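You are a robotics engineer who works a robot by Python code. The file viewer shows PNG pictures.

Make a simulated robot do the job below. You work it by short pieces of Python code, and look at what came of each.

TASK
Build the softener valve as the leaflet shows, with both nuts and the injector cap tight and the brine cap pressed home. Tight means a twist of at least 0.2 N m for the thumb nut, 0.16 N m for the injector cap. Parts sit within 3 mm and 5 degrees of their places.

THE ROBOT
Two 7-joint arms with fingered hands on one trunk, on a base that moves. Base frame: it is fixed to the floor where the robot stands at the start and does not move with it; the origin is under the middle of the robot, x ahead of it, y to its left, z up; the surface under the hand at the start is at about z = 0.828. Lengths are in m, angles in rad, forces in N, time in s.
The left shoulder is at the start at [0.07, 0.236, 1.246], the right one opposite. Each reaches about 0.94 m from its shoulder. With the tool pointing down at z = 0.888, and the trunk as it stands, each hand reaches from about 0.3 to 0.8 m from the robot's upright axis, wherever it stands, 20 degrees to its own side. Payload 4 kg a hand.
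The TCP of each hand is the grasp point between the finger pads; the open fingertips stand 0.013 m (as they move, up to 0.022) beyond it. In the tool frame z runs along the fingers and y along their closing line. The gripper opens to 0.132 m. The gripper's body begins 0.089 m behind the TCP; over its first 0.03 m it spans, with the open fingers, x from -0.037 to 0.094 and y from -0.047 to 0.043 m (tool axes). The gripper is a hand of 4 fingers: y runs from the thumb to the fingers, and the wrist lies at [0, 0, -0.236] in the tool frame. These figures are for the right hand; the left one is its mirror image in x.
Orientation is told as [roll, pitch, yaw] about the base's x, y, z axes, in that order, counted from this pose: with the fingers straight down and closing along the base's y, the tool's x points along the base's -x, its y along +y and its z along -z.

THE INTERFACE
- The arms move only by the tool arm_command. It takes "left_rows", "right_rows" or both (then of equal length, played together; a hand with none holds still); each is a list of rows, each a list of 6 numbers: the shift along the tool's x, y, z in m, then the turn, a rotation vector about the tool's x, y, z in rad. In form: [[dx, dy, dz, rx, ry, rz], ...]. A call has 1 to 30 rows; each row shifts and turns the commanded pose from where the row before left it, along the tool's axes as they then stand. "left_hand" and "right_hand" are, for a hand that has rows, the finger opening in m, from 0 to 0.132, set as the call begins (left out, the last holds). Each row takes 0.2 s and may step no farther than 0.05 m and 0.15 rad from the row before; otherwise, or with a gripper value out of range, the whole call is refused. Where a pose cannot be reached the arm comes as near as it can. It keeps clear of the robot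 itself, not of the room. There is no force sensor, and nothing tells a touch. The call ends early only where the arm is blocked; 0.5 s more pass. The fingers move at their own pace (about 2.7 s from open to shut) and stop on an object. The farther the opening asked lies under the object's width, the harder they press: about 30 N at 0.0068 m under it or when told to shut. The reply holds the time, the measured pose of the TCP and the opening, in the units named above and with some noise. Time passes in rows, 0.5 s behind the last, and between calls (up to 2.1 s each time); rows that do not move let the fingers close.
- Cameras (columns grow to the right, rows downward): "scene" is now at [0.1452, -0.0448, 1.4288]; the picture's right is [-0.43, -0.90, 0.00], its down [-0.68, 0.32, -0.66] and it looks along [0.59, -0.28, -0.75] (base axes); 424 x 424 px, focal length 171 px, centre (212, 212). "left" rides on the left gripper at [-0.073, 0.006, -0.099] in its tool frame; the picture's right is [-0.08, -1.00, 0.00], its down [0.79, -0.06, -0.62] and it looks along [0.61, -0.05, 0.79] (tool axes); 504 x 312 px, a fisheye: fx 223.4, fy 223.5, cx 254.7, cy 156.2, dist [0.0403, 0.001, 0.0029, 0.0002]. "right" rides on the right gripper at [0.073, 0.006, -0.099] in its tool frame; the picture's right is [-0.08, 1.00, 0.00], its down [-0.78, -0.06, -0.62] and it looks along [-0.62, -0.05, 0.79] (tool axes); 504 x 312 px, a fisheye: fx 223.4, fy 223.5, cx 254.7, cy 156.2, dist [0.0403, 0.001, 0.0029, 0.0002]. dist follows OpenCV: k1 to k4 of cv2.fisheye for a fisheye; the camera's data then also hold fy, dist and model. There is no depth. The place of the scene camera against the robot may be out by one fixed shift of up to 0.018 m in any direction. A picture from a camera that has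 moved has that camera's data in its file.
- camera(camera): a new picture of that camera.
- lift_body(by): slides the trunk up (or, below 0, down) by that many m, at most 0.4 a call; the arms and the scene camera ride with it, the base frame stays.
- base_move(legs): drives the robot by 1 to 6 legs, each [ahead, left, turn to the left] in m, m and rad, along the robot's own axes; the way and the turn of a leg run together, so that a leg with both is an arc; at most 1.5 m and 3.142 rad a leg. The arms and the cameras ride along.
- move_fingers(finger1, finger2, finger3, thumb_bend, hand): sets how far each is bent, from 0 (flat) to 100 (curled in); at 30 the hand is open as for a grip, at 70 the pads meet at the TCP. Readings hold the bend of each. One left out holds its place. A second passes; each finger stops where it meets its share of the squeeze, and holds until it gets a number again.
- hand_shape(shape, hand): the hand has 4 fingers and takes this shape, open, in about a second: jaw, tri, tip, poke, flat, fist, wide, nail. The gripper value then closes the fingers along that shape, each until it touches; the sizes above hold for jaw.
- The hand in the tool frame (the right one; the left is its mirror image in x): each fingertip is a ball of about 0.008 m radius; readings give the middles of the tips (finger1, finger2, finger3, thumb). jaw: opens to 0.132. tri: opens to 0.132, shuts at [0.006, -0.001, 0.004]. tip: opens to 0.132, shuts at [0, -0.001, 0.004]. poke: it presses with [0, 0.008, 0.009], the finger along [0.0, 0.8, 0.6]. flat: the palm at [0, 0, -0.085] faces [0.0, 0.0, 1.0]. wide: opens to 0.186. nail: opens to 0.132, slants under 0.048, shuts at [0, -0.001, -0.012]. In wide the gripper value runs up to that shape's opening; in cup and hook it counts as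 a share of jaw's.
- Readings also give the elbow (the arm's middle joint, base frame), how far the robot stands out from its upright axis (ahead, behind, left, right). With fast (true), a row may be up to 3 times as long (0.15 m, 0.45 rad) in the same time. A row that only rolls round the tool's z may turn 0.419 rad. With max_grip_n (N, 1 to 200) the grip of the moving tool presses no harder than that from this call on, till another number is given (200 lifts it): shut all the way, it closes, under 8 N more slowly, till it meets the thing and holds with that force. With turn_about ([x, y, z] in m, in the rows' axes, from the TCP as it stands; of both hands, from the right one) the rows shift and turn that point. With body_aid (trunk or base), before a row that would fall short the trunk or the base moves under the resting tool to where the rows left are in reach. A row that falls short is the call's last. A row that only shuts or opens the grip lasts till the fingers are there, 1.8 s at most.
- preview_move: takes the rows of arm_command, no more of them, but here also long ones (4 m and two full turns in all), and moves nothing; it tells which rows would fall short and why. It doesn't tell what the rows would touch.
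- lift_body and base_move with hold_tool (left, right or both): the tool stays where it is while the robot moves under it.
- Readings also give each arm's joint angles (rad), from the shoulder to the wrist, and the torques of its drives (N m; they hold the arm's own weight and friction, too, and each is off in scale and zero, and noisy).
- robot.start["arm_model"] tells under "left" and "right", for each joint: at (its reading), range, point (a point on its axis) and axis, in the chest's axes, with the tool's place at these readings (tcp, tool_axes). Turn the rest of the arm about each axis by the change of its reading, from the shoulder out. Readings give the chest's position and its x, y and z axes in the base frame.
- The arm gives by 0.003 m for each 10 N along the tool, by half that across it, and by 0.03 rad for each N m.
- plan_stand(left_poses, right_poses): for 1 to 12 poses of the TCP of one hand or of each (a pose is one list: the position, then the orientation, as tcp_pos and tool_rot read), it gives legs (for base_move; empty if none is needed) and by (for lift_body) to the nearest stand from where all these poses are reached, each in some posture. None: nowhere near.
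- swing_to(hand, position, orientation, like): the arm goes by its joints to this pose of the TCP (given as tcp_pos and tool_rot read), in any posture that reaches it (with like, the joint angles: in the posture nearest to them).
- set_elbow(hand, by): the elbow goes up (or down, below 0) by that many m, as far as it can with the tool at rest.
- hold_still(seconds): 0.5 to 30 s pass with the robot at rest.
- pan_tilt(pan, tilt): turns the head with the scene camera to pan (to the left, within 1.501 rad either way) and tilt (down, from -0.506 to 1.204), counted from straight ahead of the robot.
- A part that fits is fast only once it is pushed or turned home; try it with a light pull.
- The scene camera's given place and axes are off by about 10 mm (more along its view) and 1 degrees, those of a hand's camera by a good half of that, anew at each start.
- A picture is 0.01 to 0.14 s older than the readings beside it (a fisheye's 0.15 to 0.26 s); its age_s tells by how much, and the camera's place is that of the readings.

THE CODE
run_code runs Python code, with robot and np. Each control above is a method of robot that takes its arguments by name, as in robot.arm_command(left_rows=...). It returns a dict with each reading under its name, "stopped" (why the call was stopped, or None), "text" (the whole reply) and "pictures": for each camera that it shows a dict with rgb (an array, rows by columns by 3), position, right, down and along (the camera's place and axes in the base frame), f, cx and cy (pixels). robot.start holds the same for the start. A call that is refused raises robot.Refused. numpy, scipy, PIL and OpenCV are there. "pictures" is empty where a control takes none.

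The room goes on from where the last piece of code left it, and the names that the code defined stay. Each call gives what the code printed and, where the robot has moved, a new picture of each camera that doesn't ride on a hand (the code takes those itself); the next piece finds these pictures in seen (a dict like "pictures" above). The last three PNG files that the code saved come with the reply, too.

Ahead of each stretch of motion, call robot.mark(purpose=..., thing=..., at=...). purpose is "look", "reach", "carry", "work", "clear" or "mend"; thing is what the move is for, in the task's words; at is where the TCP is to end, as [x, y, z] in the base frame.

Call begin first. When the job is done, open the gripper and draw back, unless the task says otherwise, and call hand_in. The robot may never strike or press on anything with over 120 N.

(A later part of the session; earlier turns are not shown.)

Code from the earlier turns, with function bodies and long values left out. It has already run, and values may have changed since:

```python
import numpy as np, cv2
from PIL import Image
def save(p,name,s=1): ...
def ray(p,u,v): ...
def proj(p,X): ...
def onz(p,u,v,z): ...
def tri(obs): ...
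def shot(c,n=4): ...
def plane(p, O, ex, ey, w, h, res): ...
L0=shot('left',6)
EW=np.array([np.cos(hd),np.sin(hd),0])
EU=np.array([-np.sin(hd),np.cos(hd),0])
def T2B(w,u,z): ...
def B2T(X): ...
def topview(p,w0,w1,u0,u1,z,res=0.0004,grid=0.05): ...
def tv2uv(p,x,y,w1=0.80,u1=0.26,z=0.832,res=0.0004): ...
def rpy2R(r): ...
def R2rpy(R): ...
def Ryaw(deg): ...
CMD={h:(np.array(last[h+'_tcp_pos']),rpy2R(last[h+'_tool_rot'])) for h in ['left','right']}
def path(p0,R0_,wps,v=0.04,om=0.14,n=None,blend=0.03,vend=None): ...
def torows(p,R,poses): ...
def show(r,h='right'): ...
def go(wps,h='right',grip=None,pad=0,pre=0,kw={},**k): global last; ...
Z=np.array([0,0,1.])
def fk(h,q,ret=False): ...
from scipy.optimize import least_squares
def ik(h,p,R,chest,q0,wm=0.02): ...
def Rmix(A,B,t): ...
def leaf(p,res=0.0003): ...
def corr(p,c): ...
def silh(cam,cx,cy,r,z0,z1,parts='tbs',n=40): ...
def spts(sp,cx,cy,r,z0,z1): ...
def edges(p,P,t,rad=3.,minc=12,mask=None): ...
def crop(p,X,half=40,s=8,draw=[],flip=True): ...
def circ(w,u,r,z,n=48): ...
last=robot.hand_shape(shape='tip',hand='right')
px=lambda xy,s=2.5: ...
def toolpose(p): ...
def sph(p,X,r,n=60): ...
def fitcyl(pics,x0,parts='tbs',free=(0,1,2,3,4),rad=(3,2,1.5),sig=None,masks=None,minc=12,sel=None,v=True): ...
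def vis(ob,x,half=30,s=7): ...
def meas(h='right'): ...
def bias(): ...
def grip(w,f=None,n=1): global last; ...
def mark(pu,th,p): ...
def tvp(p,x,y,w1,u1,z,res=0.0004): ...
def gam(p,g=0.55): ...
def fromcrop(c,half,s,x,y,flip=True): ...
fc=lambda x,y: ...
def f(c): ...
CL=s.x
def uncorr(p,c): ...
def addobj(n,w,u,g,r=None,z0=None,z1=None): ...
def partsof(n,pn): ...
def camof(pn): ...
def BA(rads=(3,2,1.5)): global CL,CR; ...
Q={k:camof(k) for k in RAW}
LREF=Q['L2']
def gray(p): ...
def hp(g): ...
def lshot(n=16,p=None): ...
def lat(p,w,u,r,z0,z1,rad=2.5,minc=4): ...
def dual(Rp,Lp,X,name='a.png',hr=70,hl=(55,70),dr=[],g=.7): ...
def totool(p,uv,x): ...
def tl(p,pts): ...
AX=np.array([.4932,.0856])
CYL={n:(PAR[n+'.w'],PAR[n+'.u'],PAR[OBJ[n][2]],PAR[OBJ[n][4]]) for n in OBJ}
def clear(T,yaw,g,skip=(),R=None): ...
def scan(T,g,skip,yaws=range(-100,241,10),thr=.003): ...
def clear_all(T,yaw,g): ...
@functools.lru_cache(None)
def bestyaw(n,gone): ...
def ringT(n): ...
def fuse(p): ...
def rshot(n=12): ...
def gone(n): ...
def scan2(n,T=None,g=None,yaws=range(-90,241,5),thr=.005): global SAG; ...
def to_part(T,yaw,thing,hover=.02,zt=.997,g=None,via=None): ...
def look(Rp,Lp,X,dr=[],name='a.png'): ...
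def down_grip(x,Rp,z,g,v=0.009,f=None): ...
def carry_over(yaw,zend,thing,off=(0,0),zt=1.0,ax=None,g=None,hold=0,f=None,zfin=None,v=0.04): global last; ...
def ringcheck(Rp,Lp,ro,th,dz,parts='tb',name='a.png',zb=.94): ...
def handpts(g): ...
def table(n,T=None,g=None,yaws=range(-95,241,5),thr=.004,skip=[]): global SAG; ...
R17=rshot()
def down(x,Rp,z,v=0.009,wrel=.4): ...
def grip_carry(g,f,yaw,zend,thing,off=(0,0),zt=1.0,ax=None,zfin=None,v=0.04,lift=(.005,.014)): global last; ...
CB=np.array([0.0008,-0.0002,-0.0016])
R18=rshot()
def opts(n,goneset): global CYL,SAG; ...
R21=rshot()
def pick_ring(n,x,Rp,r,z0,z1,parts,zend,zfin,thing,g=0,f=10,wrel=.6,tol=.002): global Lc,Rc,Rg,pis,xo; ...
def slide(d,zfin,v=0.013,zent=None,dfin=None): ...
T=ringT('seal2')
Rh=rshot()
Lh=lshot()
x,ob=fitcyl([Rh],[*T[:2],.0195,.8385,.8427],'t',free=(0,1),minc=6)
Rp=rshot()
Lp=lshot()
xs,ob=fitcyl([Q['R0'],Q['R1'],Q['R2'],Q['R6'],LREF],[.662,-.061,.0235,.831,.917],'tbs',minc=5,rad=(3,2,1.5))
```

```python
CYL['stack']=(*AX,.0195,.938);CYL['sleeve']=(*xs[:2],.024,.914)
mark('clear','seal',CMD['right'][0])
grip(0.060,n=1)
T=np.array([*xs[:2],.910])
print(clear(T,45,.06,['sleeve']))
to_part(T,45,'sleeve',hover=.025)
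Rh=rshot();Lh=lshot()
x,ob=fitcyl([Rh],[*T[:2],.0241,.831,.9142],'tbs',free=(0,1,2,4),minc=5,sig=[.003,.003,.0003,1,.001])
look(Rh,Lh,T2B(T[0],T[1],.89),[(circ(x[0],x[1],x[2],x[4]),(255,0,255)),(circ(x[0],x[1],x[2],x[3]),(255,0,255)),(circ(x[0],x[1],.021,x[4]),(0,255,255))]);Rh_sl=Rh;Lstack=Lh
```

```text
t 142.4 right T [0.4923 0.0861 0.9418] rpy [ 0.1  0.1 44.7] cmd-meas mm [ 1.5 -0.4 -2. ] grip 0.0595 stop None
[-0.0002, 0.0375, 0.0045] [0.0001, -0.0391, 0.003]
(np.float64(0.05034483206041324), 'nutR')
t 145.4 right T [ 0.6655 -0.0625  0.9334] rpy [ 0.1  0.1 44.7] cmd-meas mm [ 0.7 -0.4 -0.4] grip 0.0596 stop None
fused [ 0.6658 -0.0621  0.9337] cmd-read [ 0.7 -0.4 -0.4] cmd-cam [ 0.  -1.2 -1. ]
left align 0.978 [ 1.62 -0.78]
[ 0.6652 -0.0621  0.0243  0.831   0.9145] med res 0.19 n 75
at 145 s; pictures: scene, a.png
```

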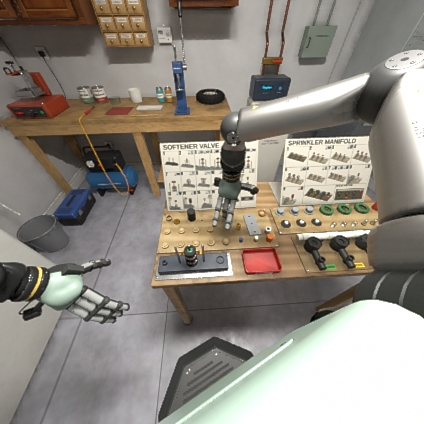

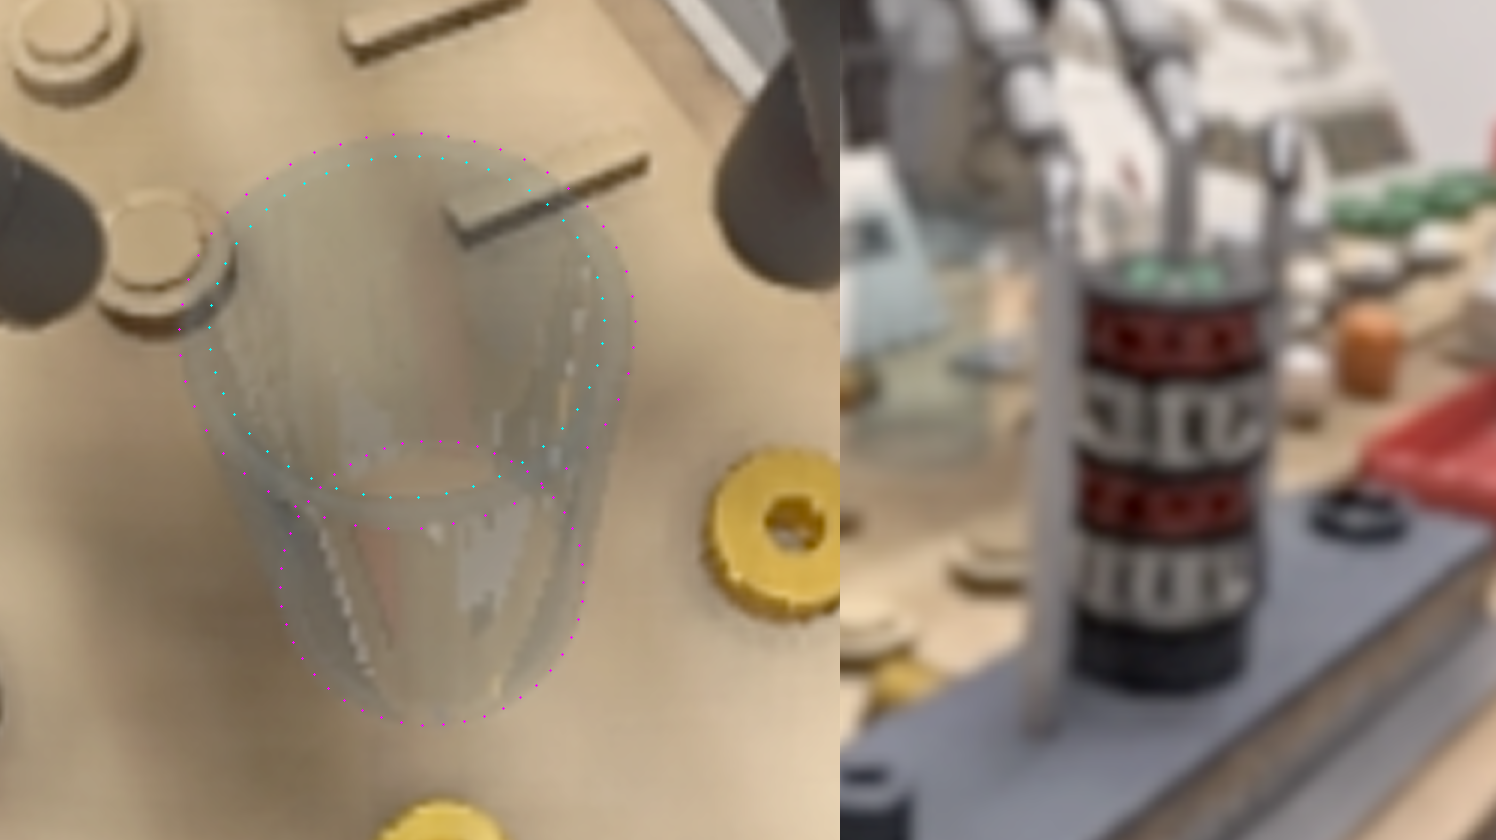

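```python
down(x,Rh,.909,wrel=.3)
Rg=rshot();T=B2T(Rg['tcp'])
x,ob=fitcyl([Rg],[*x[:2],.0242,.831,.9143],'tbs',free=(0,1,2),minc=5,sig=[.003,.003,.0003,1,.001])
print('off',((x[:2]-T[:2])*1e3).round(1));Tg=T.copy()
if np.hypot(*(x[:2]-T[:2]))<.002:
    grip_carry(0,15,45,1.023,'sleeve',zt=1.066,zfin=.938,ax=AX+[0,.0005]);gone('sleeve')
    Rc=rshot(20);Lc=lshot(24);T=B2T(Rc['tcp']);zb=T[2]-(Tg[2]-.831)
    xb_,ob=fitcyl([Rc],[*T[:2],.0242,zb,zb+.025],'bs',free=(0,1),minc=4)
    print(lat(Lc,*AX,.0242,zb+.005,zb+.03),lat(Lc,*AX,.0242,zb+.04,zb+.06))
    dual(Rc,Lc,T2B(*AX,.965),dr=[(circ(*AX,.0195,.937),(255,0,255)),(circ(*xb_[:2],.0242,zb),(0,255,255))])
```

```text
t 146.9 right T [ 0.6645 -0.0623  0.9092] rpy [ 0.1  0.1 44.7] cmd-meas mm [ 1.3 -0.2 -1.8] grip 0.0596 stop None
fused [ 0.6651 -0.0621  0.9096] cmd-read [ 1.3 -0.2 -1.8] cmd-cam [ 0.3 -0.6 -2.7]
[ 0.6649 -0.0639  0.0241  0.831   0.9143] med res 0.21 n 69
off [-0.1 -1.9]
15 rows
t 151.9 right T [0.493  0.0857 1.023 ] rpy [ 0.   0.  45.1] cmd-meas mm [ 1.   0.2 -2. ] grip 0.0419 stop None
fused [0.4928 0.0855 1.0234] cmd-read [ 1.   0.2 -2. ] cmd-cam [ 1.3  0.6 -2.7]
left align 0.878 [ 1.1  -0.77]
[0.4935 0.0845 0.0242 0.9447 0.9697] med res 0.13 n 27
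(np.float64(0.002427138264830312), np.float64(0.02363837088279093), array([0.88079264, 0.47350219])) (np.float64(0.0003758626504154511), np.float64(0.024214286363376945), array([0.88079264, 0.47350219]))
at 152 s; pictures: scene, a.png
```

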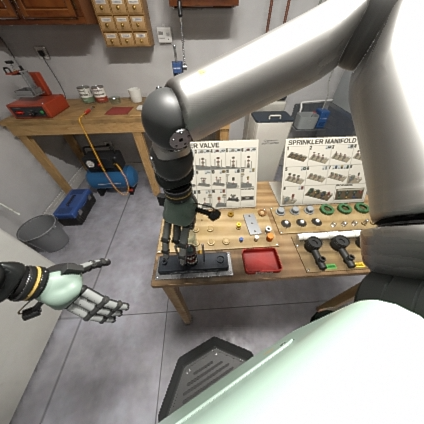

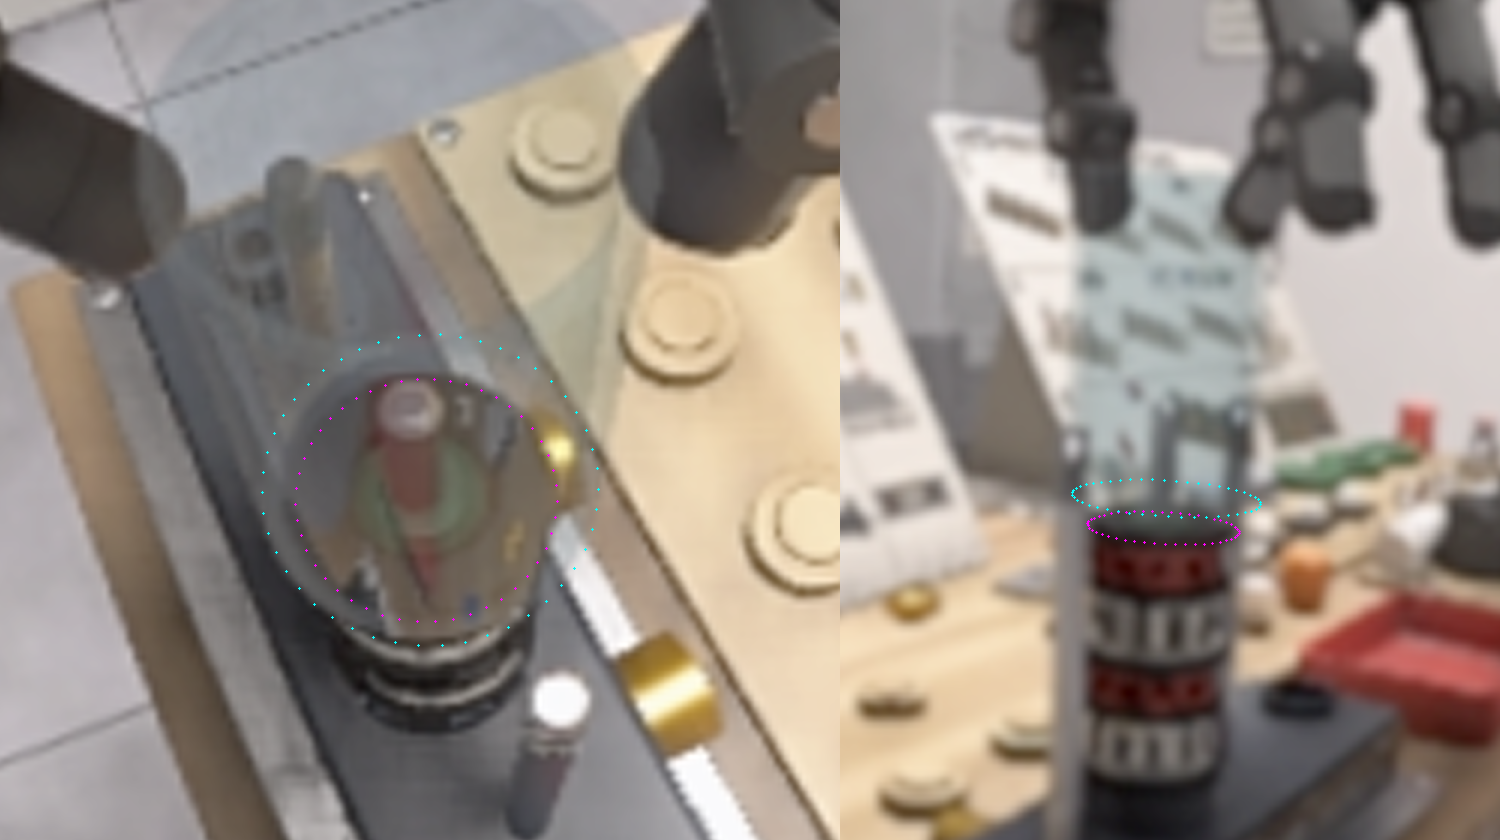

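```python
xt_,ob=fitcyl([Rc],[*AX,.0194,.933,.937],'t',free=(0,1),minc=4)
for z in (.8725,.891,.903,.922,.935): print(z,np.round(lat(Lstack,*AX,.0194,z-.001,z+.001,minc=3)[:2],4))
xb2,ob2=fitcyl([Rc],[*xb_[:2],.0242,zb,zb+.083],'tbs',free=(0,1),minc=4)
xb3,ob3=fitcyl([Rc],[*xb_[:2],.0242,zb,zb+.083],'t',free=(0,1),minc=4)
Image.fromarray(np.hstack([vis(ob,xt_,40,8),vis(ob2,xb2,80,4)])).save('a.png')
```

```text
[0.4938 0.087  0.0194 0.933  0.937 ] med res 0.16 n 22
0.8725 [-0.0015  0.0201]
0.891 [-0.0012  0.019 ]
0.903 [-0.0014  0.02  ]
0.922 [-0.0019  0.0198]
0.935 [-0.0018  0.0207]
[0.4934 0.0853 0.0242 0.9447 1.0277] med res 0.23 n 78
[0.4934 0.0855 0.0242 0.9447 1.0277] med res 0.18 n 27
at 152 s; pictures: a.png
```

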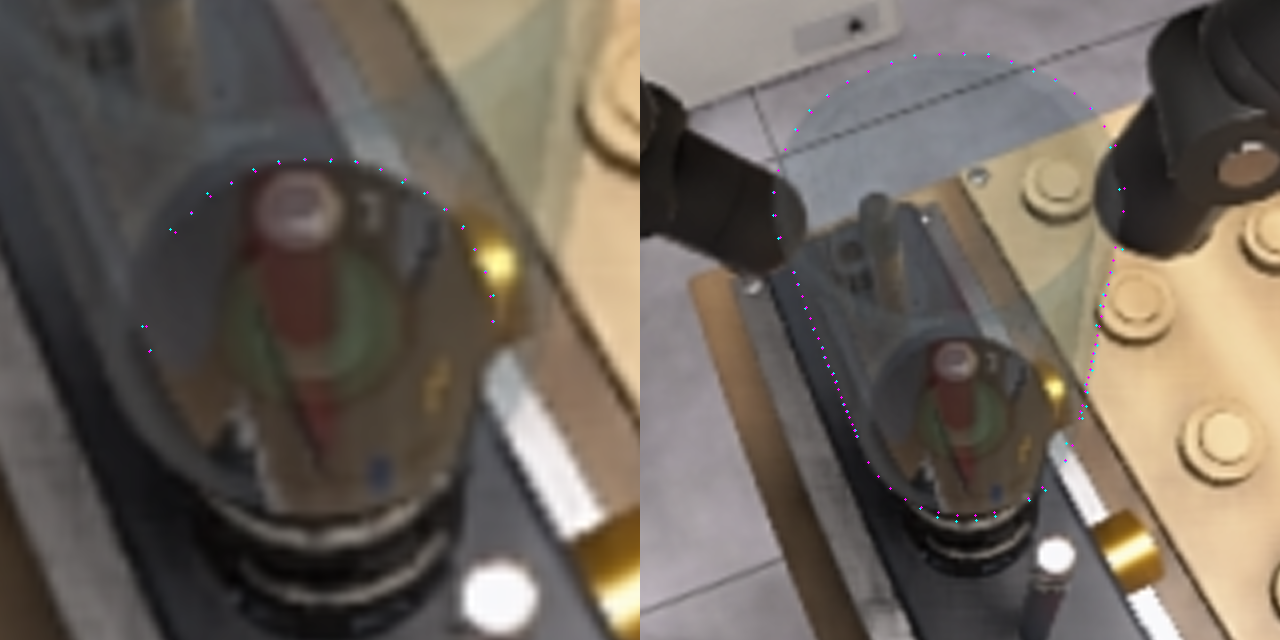

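```python
p,R=CMD['right'];p1=p+T2B(-.0004,.0012,0)
go([(p1+[0,0,-.003],R),(p1+[0,0,-.028],R)],v=.006,blend=.002)
def slv():
    global Rc,Lc
    Rc=rshot(16);Lc=lshot(16);T=B2T(Rc['tcp']);zb=T[2]-(Tg[2]-.831)
    x,ob=fitcyl([Rc],[*T[:2],.0242,zb,zb+.083],'t',free=(0,1),minc=4);print('top - tcp',((x[:2]-T[:2])*1e3).round(1),'zb',zb)
    xb,ob=fitcyl([Rc],[*T[:2],.0242,zb,zb+.025],'bs',free=(0,1),minc=4)
    dual(Rc,Lc,T2B(*AX,zb+.03),dr=[(circ(*x[:2],.0242,zb+.083),(255,0,255)),(circ(*xb[:2],.0242,zb),(0,255,255))])
slv()
```

```text
t 153.6 right T [0.4938 0.0866 0.9942] rpy [ 0.1  0.  45.3] cmd-meas mm [-0.2  0.5 -1.2] grip 0.0419 stop None
fused [0.4929 0.0868 0.9946] cmd-read [-0.2  0.5 -1.2] cmd-cam [ 1.6 -0.  -1.9]
left align 0.889 [ 1.21 -0.67]
[0.4934 0.0868 0.0242 0.9159 0.9989] med res 0.21 n 26
top - tcp [ 0.5 -0.1] zb 0.9159173290693082
[0.4934 0.0863 0.0242 0.9159 0.9409] med res 0.08 n 28
at 154 s; pictures: scene, a.png
```

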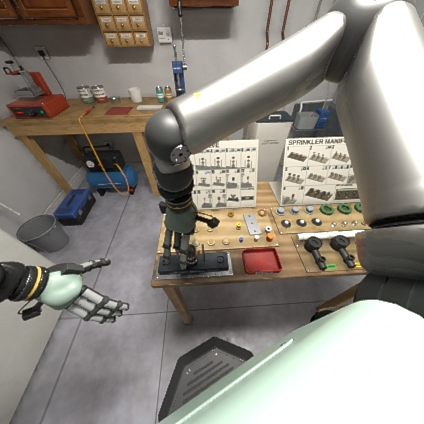

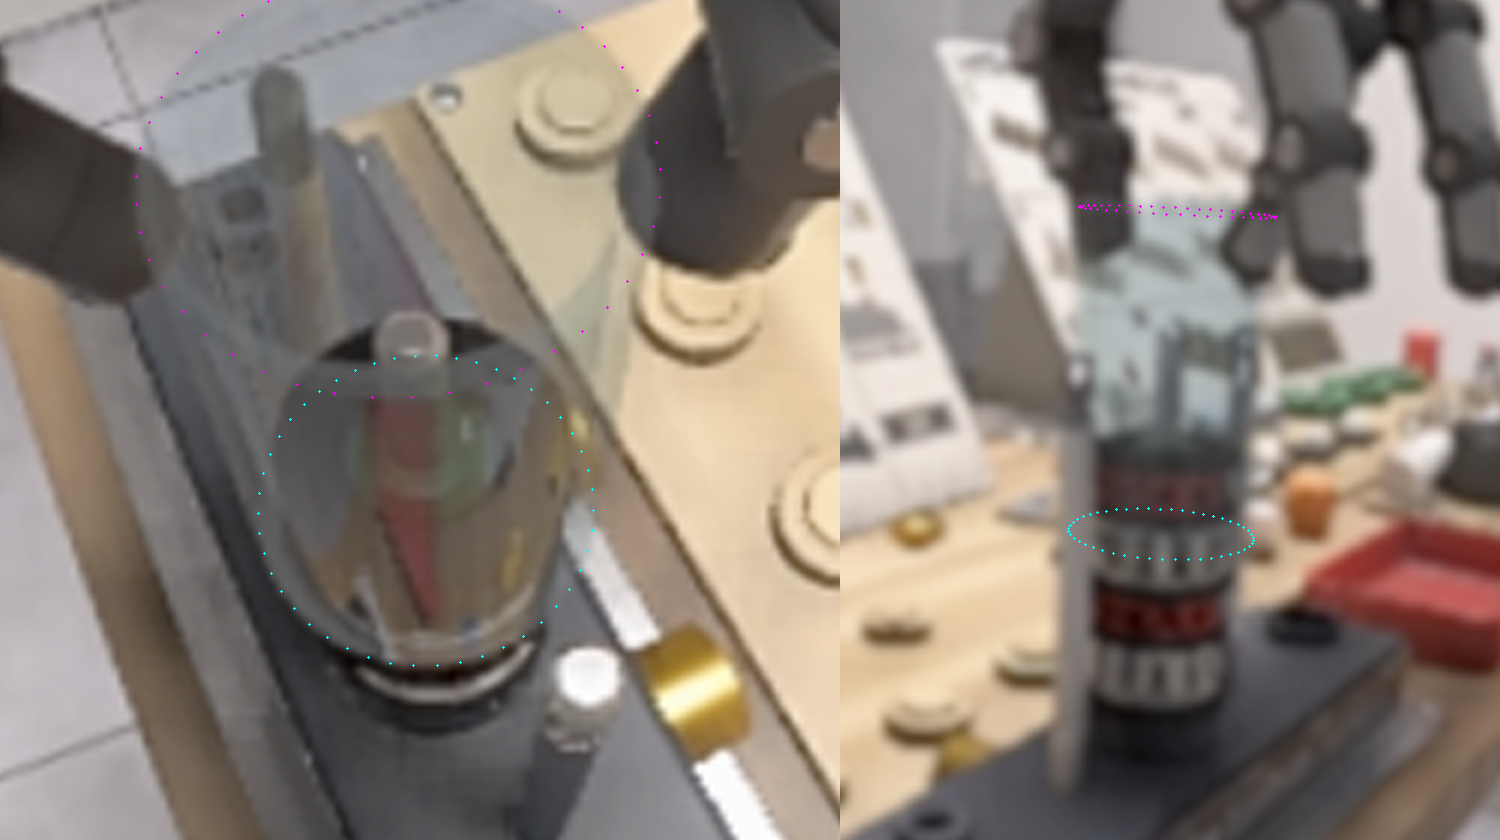

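```python
p,R=CMD['right'];p1=p+T2B(-.0002,-.0005,0)
go([(p1+[0,0,-.03],R),(p1+[0,0,-.0545],R)],v=.007,blend=.002)
slv()
```

```text
t 156.0 right T [0.494  0.0869 0.9408] rpy [ 0.1  0.  45.3] cmd-meas mm [-0.6 -0.3 -2.3] grip 0.0384 stop None
fused [0.494  0.0873 0.9406] cmd-read [-0.6 -0.3 -2.3] cmd-cam [-0.5 -1.1 -1.8]
left align 0.918 [ 1.31 -0.61]
[0.4945 0.0875 0.0242 0.8619 0.9449] med res 0.12 n 21
top - tcp [0.6 0.2] zb 0.8619197722002699
[0.4932 0.0856 0.0242 0.8619 0.8869] med res 0.23 n 28
at 156 s; pictures: scene, a.png
```

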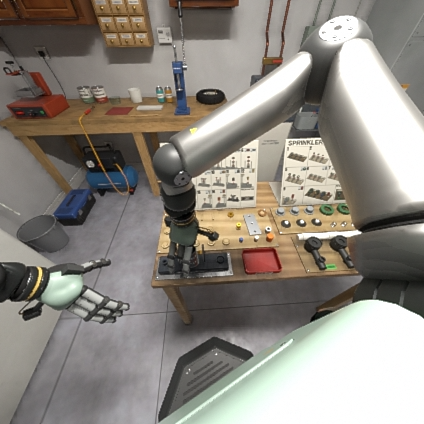

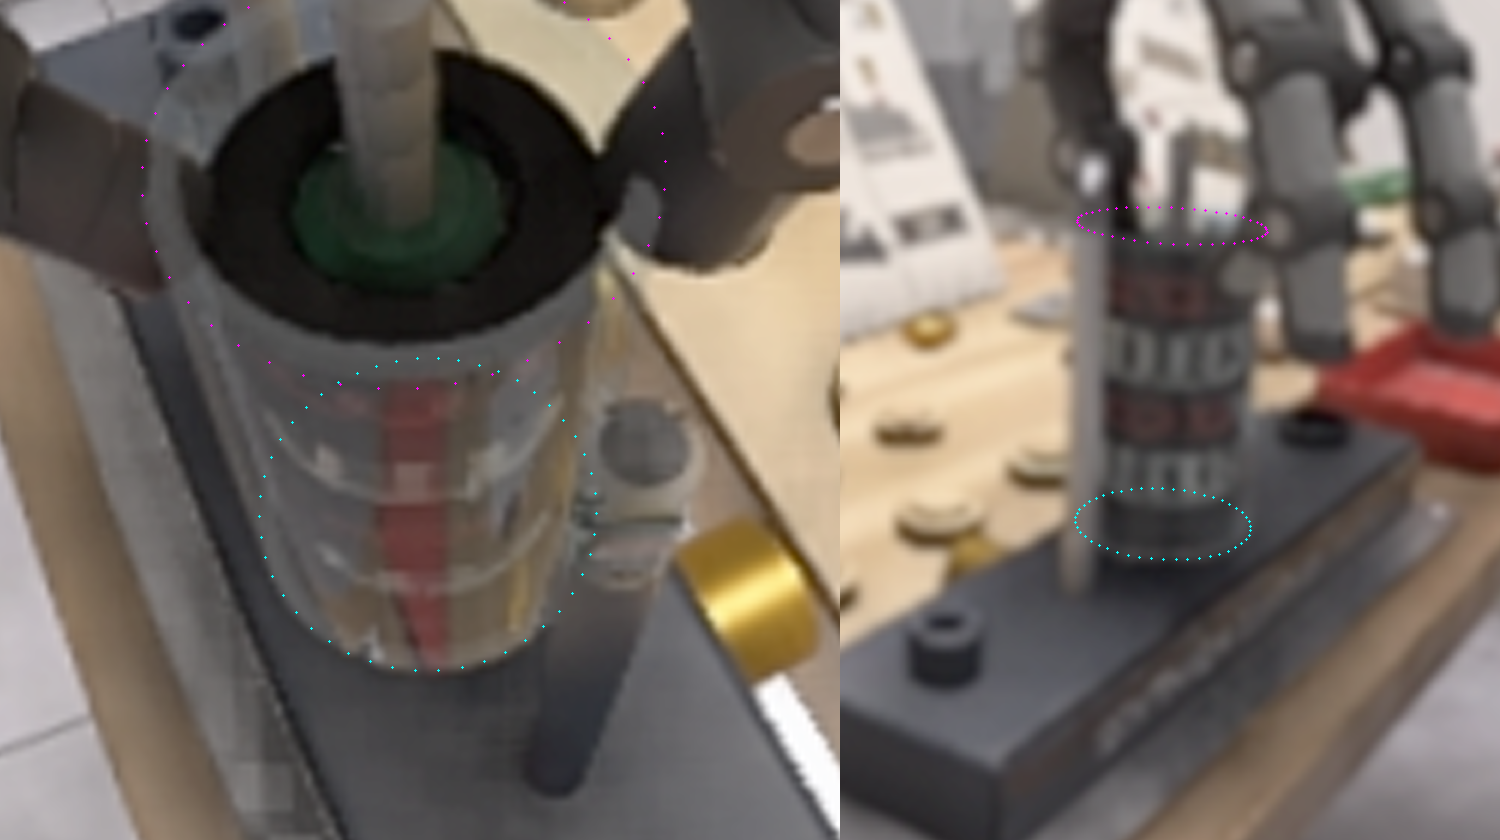

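```python
def platepts(x,n=24):
    w,u,a,L,W,z=x[:6];c,s=np.cos(a),np.sin(a);e1=np.array([c,s]);e2=np.array([-s,c]);P=[];t=[]
    for sg in(1,-1):
        for f in np.linspace(-.95,.95,n): P.append([*(np.array([w,u])+e1*f*L/2+sg*e2*W/2),z]);t.append([*e1,0])
        for f in np.linspace(-.9,.9,n//2): P.append([*(np.array([w,u])+e2*f*W/2+sg*e1*L/2),z]);t.append([*e2,0])
    M=np.stack([EW,EU,Z]);return np.array(P)@M,np.array(t)@M
def fitplate(pics,x0,free,rad=(3,2,1.5),masks=None):
    x=np.array(x0,float);free=list(free)
    for rd in rad:
        ob=[]
        for p in pics:
            e,nn,ok=edges(p,*platepts(x),rad=rd);ob.append((p,e,nn,ok))
        def f(y):
            z=x.copy();z[free]=y;P=platepts(z)[0]
            return np.concatenate([((proj(p,P)-e)*nn).sum(1)[ok] for p,e,nn,ok in ob])
        s=least_squares(f,x[free],loss='cauchy',f_scale=.3,x_scale=1e-3);x[free]=s.x
    print(x.round(4),np.degrees(x[2]).round(2),np.median(abs(s.fun)).round(2));return x
xpl=fitplate([Q['R0'],Q['R1'],Q['R2']],[.659,-.172,.056,.112,.051,.837],range(6))
ims=[crop(p,T2B(.659,-.172,.837),(55,55),6,[(platepts(xpl)[0],(255,0,255))]) for p in(Q['R0'],Q['R1'])]
Image.fromarray(np.hstack(ims)).save('a.png')
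Image.fromarray(np.hstack([crop(p,T2B(.659,-.172,.837),(30,25),12) for p in(LREF,corr(L0,CL))])).save('b.png')
save(R18,'c.png',2.5)
```

```text
[ 0.6583 -0.1714  0.0552  0.1109  0.0494  0.8376] 3.16 0.18
at 156 s; pictures: a.png, b.png, c.png
```

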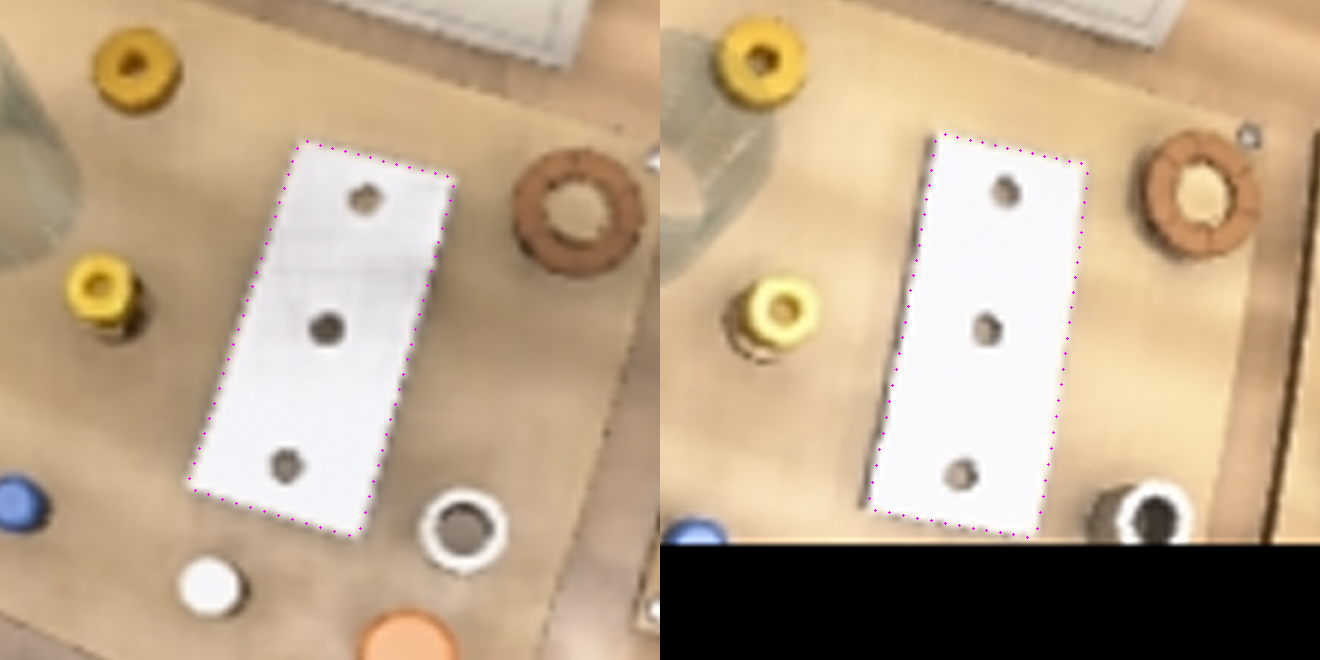

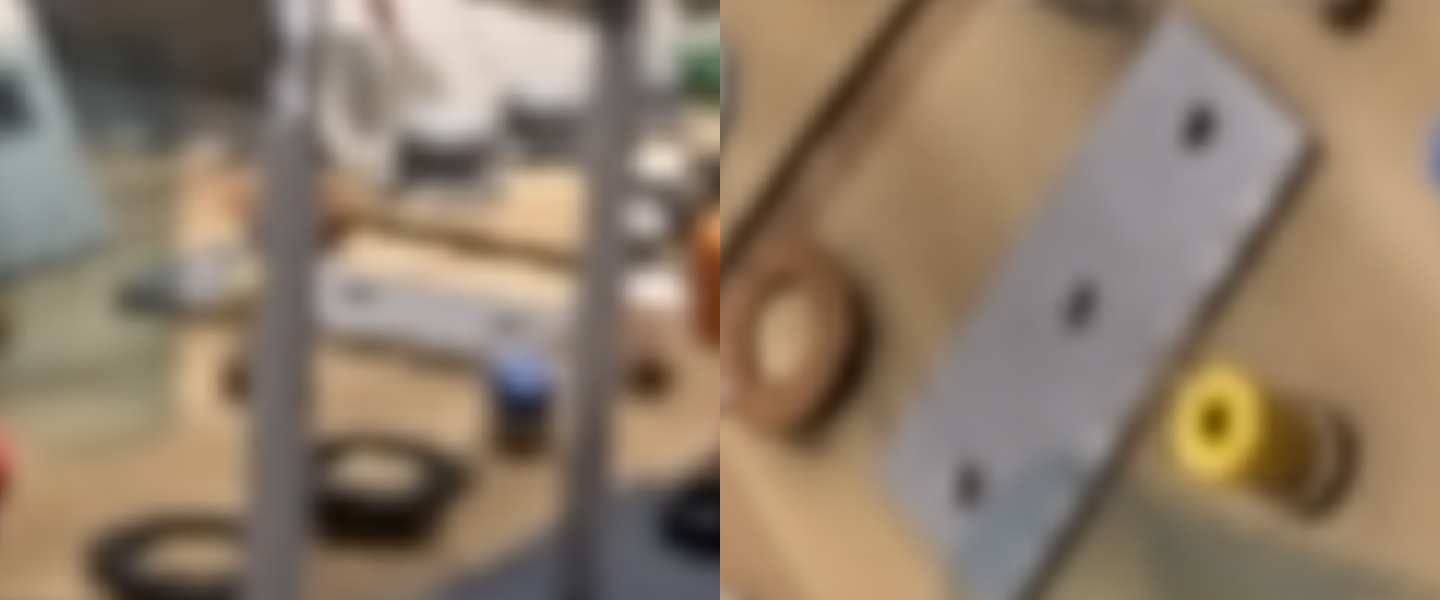

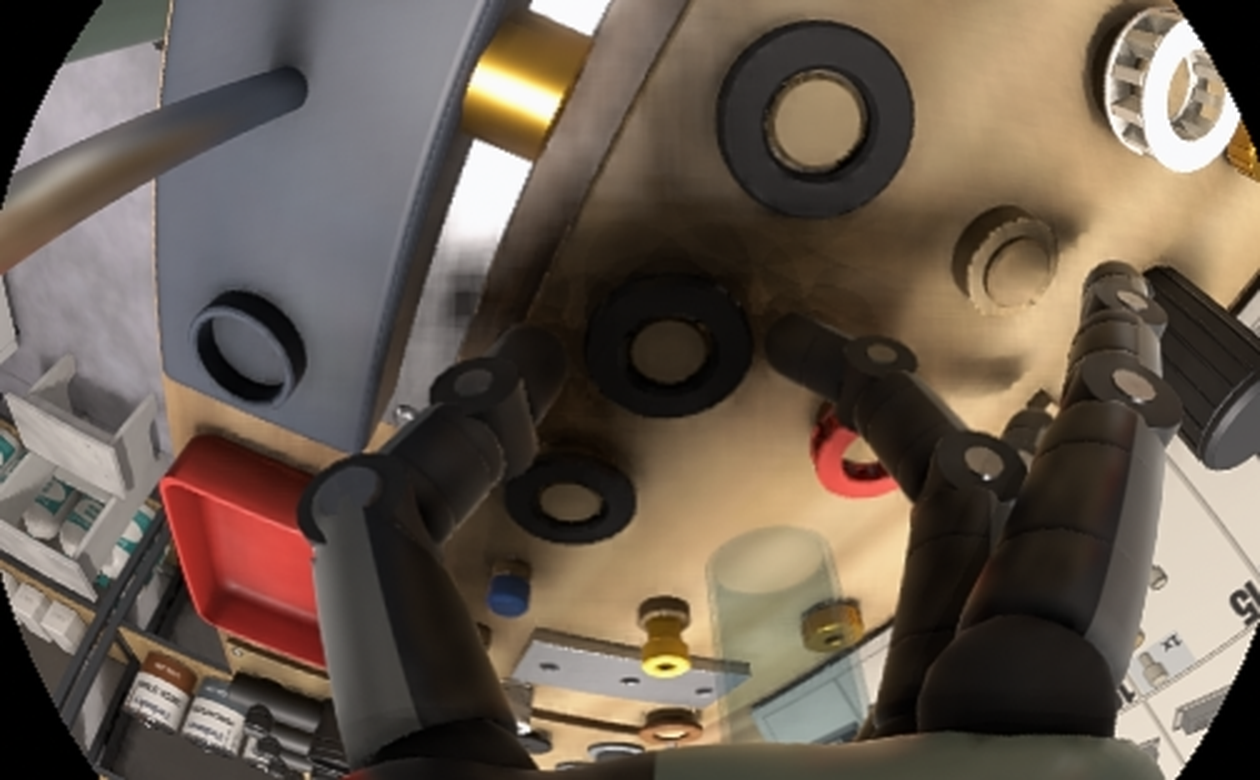

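```python
R18f=R18
out=[]
SP={}
for n,x0,pp in [('yellow',[.6425,-.1085,.0105,.848,.858],[Q['R0'],Q['R1'],Q['R6'],R18]),('blue',[.578,-.108,.0075,.839,.848],[Q['R0'],R18,R17]),('valve',[.577,-.168,.0085,.85,.858],[Q['R0'],corr(L0,CL)]),('screen',[.612,-.225,.0115,.831,.858],[Q['R0'],Q['R1'],corr(L0,CL)]),('orange',[.576,-.228,.0125,.831,.862],[Q['R0'],corr(L0,CL),LREF])]:
    x,ob=fitcyl(pp,x0,'T',free=(0,1,2,4),rad=(4,3,2,1.5),minc=8);SP[n]=x
    im=vis(ob,x,20,7);out.append(np.pad(im,((0,0),(0,4*280-im.shape[1]),(0,0))))
Image.fromarray(np.vstack(out)).save('a.png')
```

```text
[ 0.645  -0.1091  0.0091  0.848   0.8561] med res 0.2 n 164
[ 0.5787 -0.1068  0.0079  0.839   0.8458] med res 0.25 n 123
[ 0.5781 -0.1679  0.0075  0.85    0.8542] med res 0.18 n 84
[ 0.6114 -0.2239  0.0083  0.831   0.8584] med res 0.33 n 104
[ 0.5771 -0.2222  0.0105  0.831   0.8563] med res 0.25 n 105
at 156 s; pictures: a.png
```

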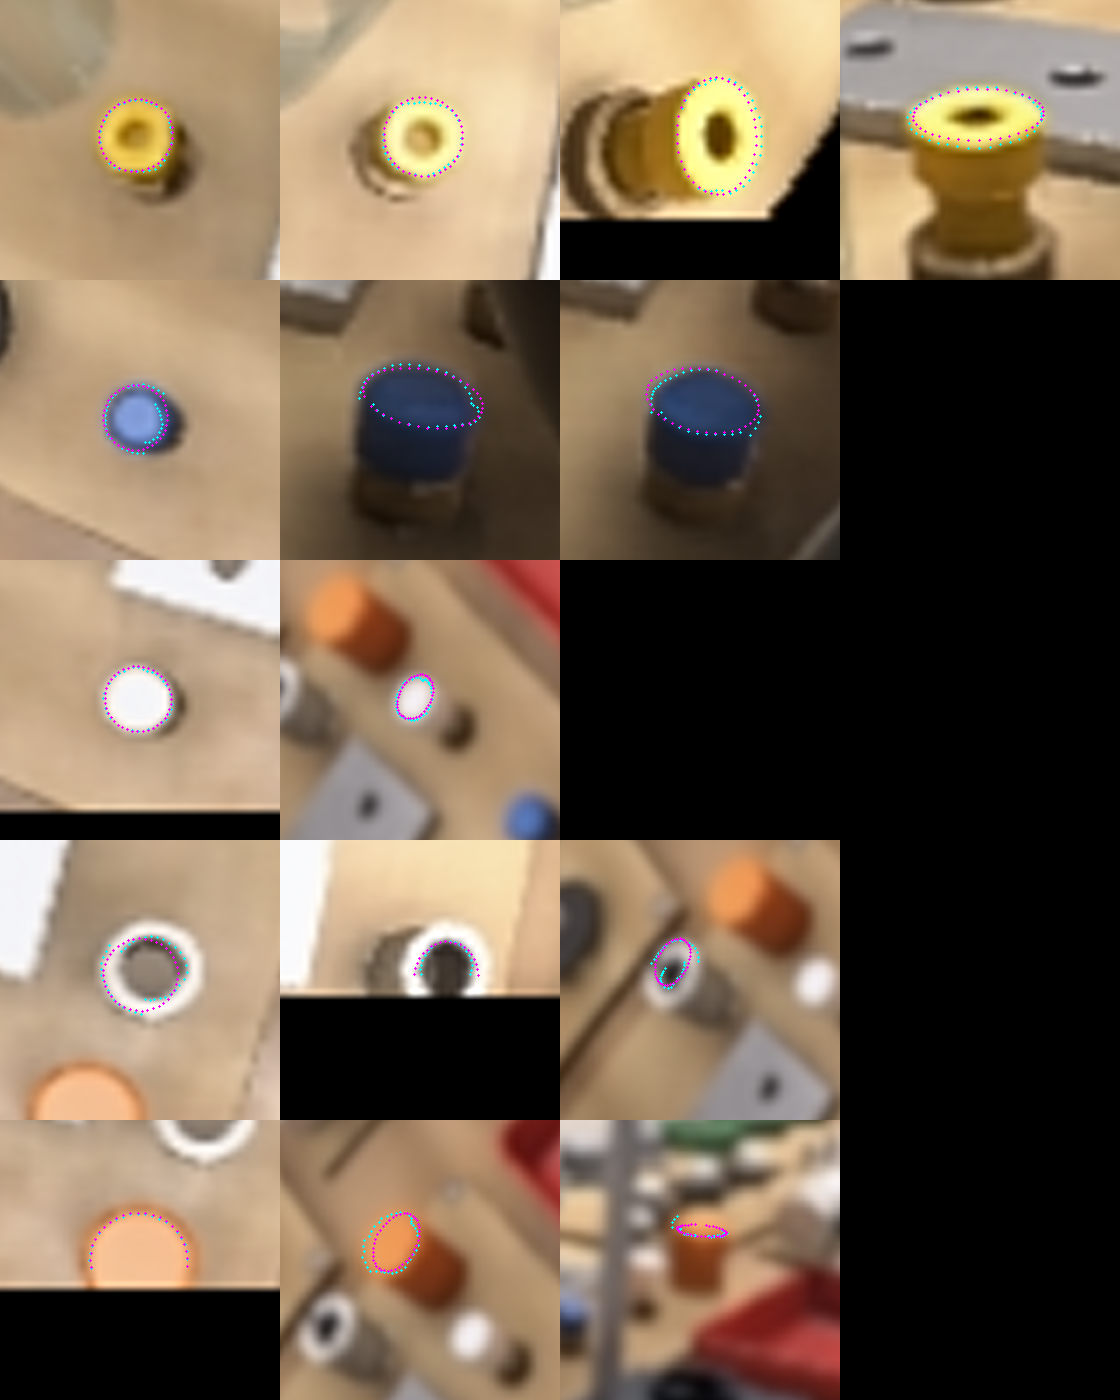

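```python
CYL.update(yellow=(.645,-.1091,.0093,.856),blue=(.5787,-.1068,.008,.847),valve=(.578,-.168,.0078,.855),screen=(.613,-.226,.0115,.857),orange=(.577,-.2235,.012,.859),stack=(*AX,.024,.944))
tip_pts=handpts
def jaw_pts(g):
    ch=[[(x,g/2+.008,.005,.008),(x,.0324+(g-.016)*.417,-.013,.0095),(x,.043+(g-.016)*.286,-.046,.012),(x,.03,-.09,.011)] for x in(-.023,0,.023)]
    ch+=[[(0,-g/2-.0098,.004,.0095),(0,-.026-(g-.016)*.42,-.017,.011),(0,-.046-(g-.016)*.276,-.044,.013),(0,-.033,-.09,.012)]]
    P=[]
    for c in ch:
        for a,b in zip(c[:-1],c[1:]): P+=list(np.linspace(a,b,9))
    T=tip_pts(g);return np.vstack([P,T[T[:,3]==.004]])
handpts=jaw_pts
for y in(161.4,-18.6):
    for g in(.056,.06):
        print(y,g,sorted([(round(v*1e3,1),k) for k,v in clear_all((.6583,-.1714,.8435),y,g).items() if k!='plate'])[:3])
handpts=tip_pts
for y in(161.4,-18.6):
    ch=np.array(last['chest position']);print(ik('right',T2B(.6583,-.1714,.8435),Ryaw(y),ch,np.array(last['right_joint angles']))[:3])
```

```text
161.4 0.056 [(np.float64(2.7), 'yellow'), (np.float64(4.4), 'screen'), (np.float64(7.0), 'brown')]
161.4 0.06 [(np.float64(1.4), 'yellow'), (np.float64(4.3), 'screen'), (np.float64(6.2), 'brown')]
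-18.6 0.056 [(np.float64(-1.8), 'yellow'), (np.float64(26.7), 'screen'), (np.float64(27.0), 'brown')]
-18.6 0.06 [(np.float64(-3.1), 'yellow'), (np.float64(26.3), 'brown'), (np.float64(26.5), 'screen')]
(array([ 1.69275068,  1.09232242, -2.03597004,  1.71862212, -1.21191449,
        0.0068509 , -2.20302047]), np.float64(6.023407678123066e-06), np.float64(0.25416551051616065))
(array([ 1.69276593,  1.09247291, -2.03596289,  1.71902872, -1.21194072,
        0.00670327,  0.93880383]), np.float64(6.024996392340231e-06), np.float64(0.2541392757767027))
at 156 s; pictures: none, as the robot has not moved
```

```python
mark('clear','sleeve',CMD['right'][0]+[0,0,.06])
grip(0.058,200,n=1)
p,R=CMD['right']
go([(np.r_[p[:2],1.0],R)],v=.03)
Rs=rshot();Ls=lshot(24)
Tpl=np.array([.6608,-.1713,.8435])
mark('reach','top plate',T2B(*Tpl))
last=robot.hand_shape(shape='jaw',hand='right');handpts=jaw_pts
t=T2B(*(Tpl+CB))
go([(np.r_[t[:2],.97],Ryaw(150)),(t+[0,0,.035],Ryaw(161.4))],v=.04,blend=.06,grip=.056)
Rh=rshot();Lh=lshot()
print(last['right_fingertips'])
xs2,ob=fitcyl([Rs,Ls],[*AX,.0242,.860,.943],'tbs',minc=4,sig=[.003,.003,.0003,.003,.003])
dual(Rs,Lh,T2B(*AX,.91),'b.png',dr=[(circ(*xs2[:3],xs2[4]),(255,0,255)),(circ(*xs2[:3],xs2[3]),(255,0,255))])
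xpl2=fitplate([Rh],xpl,(0,1,2))
Image.fromarray(crop(Rh,(252,156),(252,156),3,[(platepts(xpl2)[0],(255,0,255))])).save('a.png');Rh_pl=Rh
```

```text
t 157.7 right T [0.4936 0.0882 0.94  ] rpy [ 0.   0.  45.1] cmd-meas mm [-0.2 -1.6 -1.5] grip 0.0581 stop None
[0.0006, 0.0368, 0.0053] [0.0002, -0.0384, 0.0025]
t 159.0 right T [0.4915 0.0866 1.0012] rpy [ 0.  -0.1 45.1] cmd-meas mm [ 1.9 -0.  -1.2] grip 0.0581 stop None
fused [0.4928 0.0869 1.001 ] cmd-read [ 1.9 -0.  -1.2] cmd-cam [-0.7 -0.5 -0.9]
left align 0.885 [ 1.13 -0.73]
t 164.4 right T [ 0.6603 -0.1697  0.8794] rpy [-1.000e-01  0.000e+00  1.613e+02] cmd-meas mm [ 1.3 -1.8 -2.9] grip 0.0556 stop None
fused [ 0.6601 -0.1703  0.8791] cmd-read [ 1.3 -1.8 -2.9] cmd-cam [ 1.7 -0.6 -2.2]
left align 0.973 [ 1.73 -0.88]
[[0.0237, 0.0362, 0.0049], [0.0001, 0.0354, 0.0053], [-0.0232, 0.0367, 0.0053], [-0.0003, -0.0372, 0.0042]]
[0.4925 0.0849 0.0242 0.8574 0.9424] med res 0.21 n 103
[ 0.6567 -0.1703  0.0589  0.1109  0.0494  0.8376] 3.37 0.23
at 164 s; pictures: scene, b.png, a.png
```

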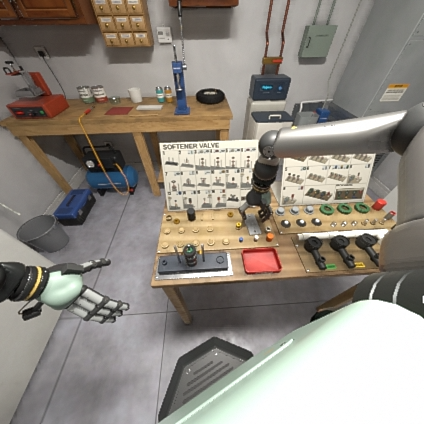

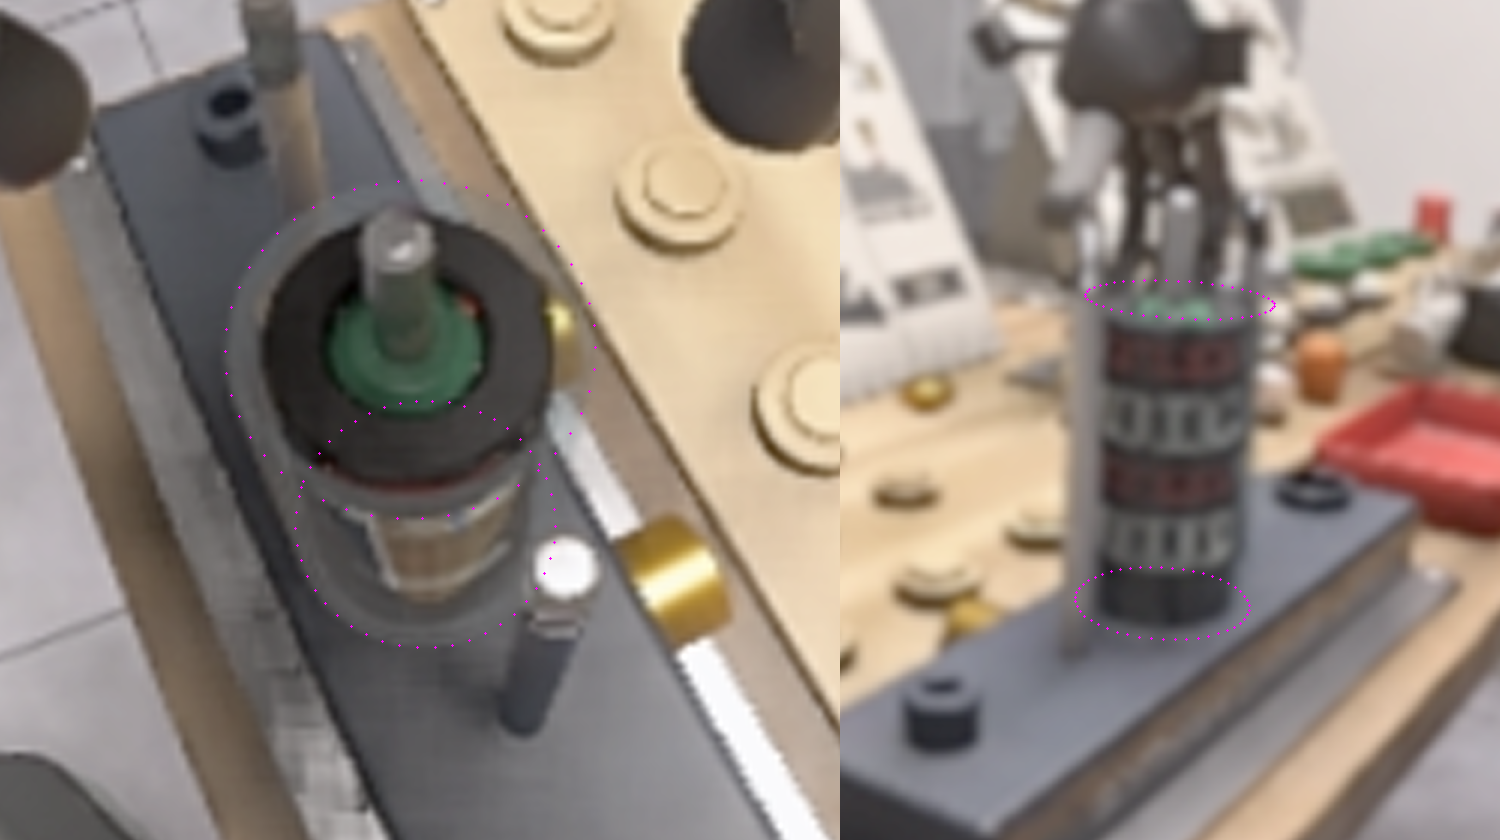

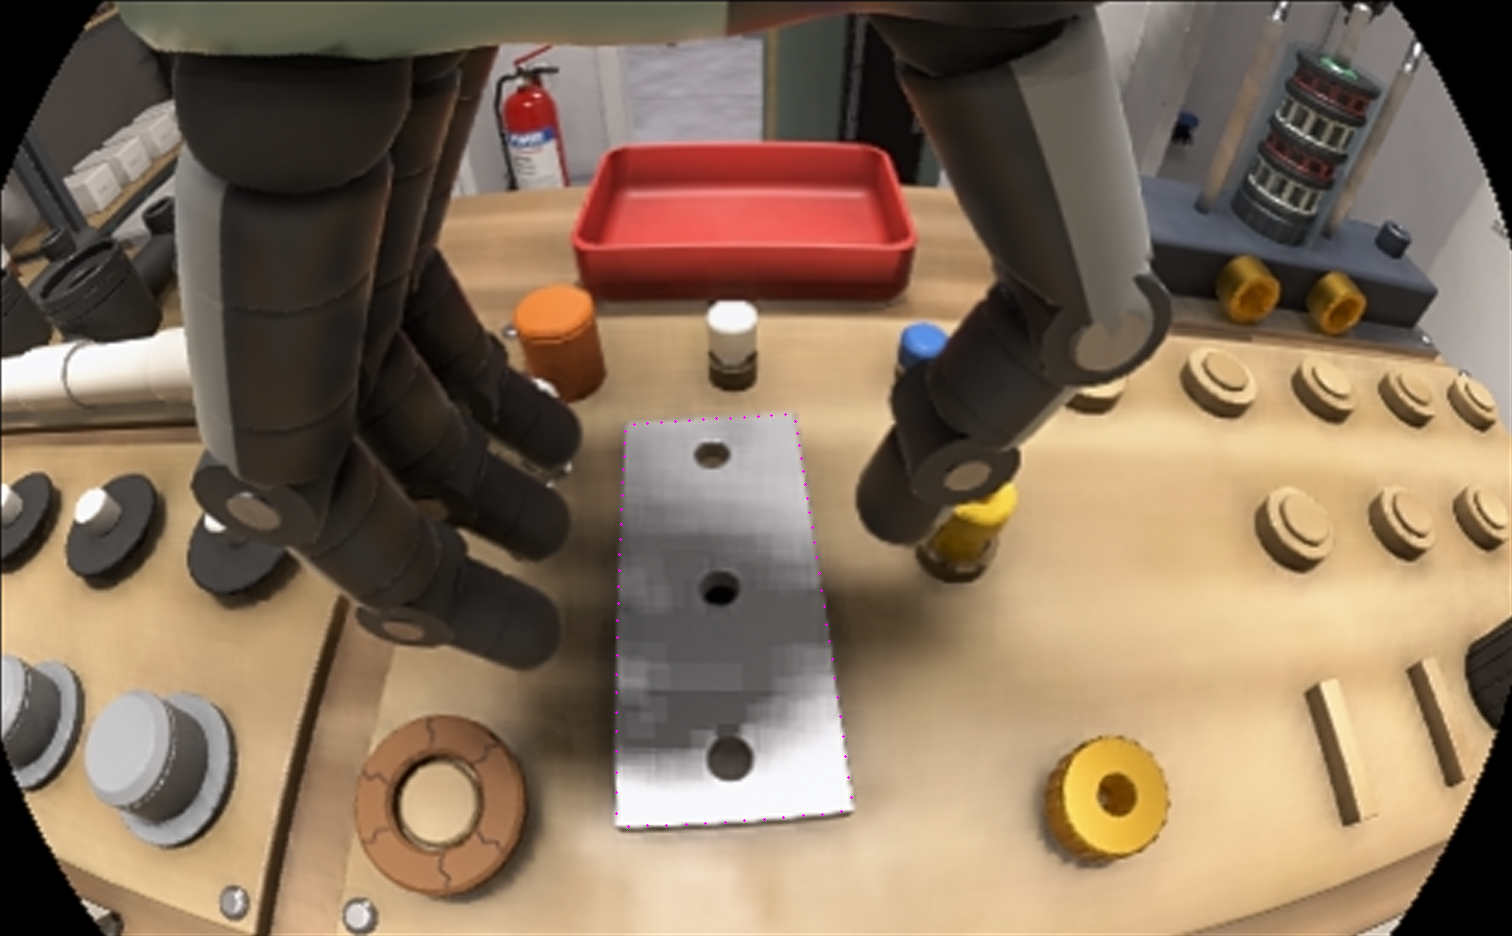

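```python
xpl2=fitplate([Rh,Q['R0'],Q['R1'],Q['R2']],xpl2,range(6),rad=(2,1.5))
xpl3=fitplate([Rh],xpl2,(0,1,2,3,4),rad=(2,1.5))
HP=[];out=[]
for s_ in(-1,0,1):
    c=xpl3[:2]+s_*.0412*np.array([np.cos(xpl3[2]),np.sin(xpl3[2])])
    x,ob=fitcyl([Rh],[*c,.0048,xpl3[5]-.005,xpl3[5]],'T',free=(0,1,2),rad=(2,1.5));HP.append(x);out.append(vis(ob,x,16,12))
    print(np.round(x[:2]-xpl3[:2],4))
Image.fromarray(np.hstack(out)).save('a.png')
Image.fromarray(crop(R18,T2B(.659,-.15,.837),(55,25),12,[(platepts(xpl2)[0],(255,0,255)),(platepts([*xpl2[:5],.831])[0],(0,255,255))])).save('b.png')
```

```text
[ 0.6577 -0.1703  0.0591  0.1099  0.0486  0.8401] 3.39 0.26
[ 0.6577 -0.1702  0.0588  0.1097  0.0485  0.8401] 3.37 0.2
[ 0.6168 -0.1725  0.0048  0.8351  0.8401] med res 0.04 n 43
[-0.0409 -0.0023]
[ 0.6577 -0.1702  0.0047  0.8351  0.8401] med res 0.04 n 43
[-0.  0.]
[ 0.699  -0.1679  0.0049  0.8351  0.8401] med res 0.03 n 43
[0.0412 0.0023]
at 164 s; pictures: a.png, b.png
```

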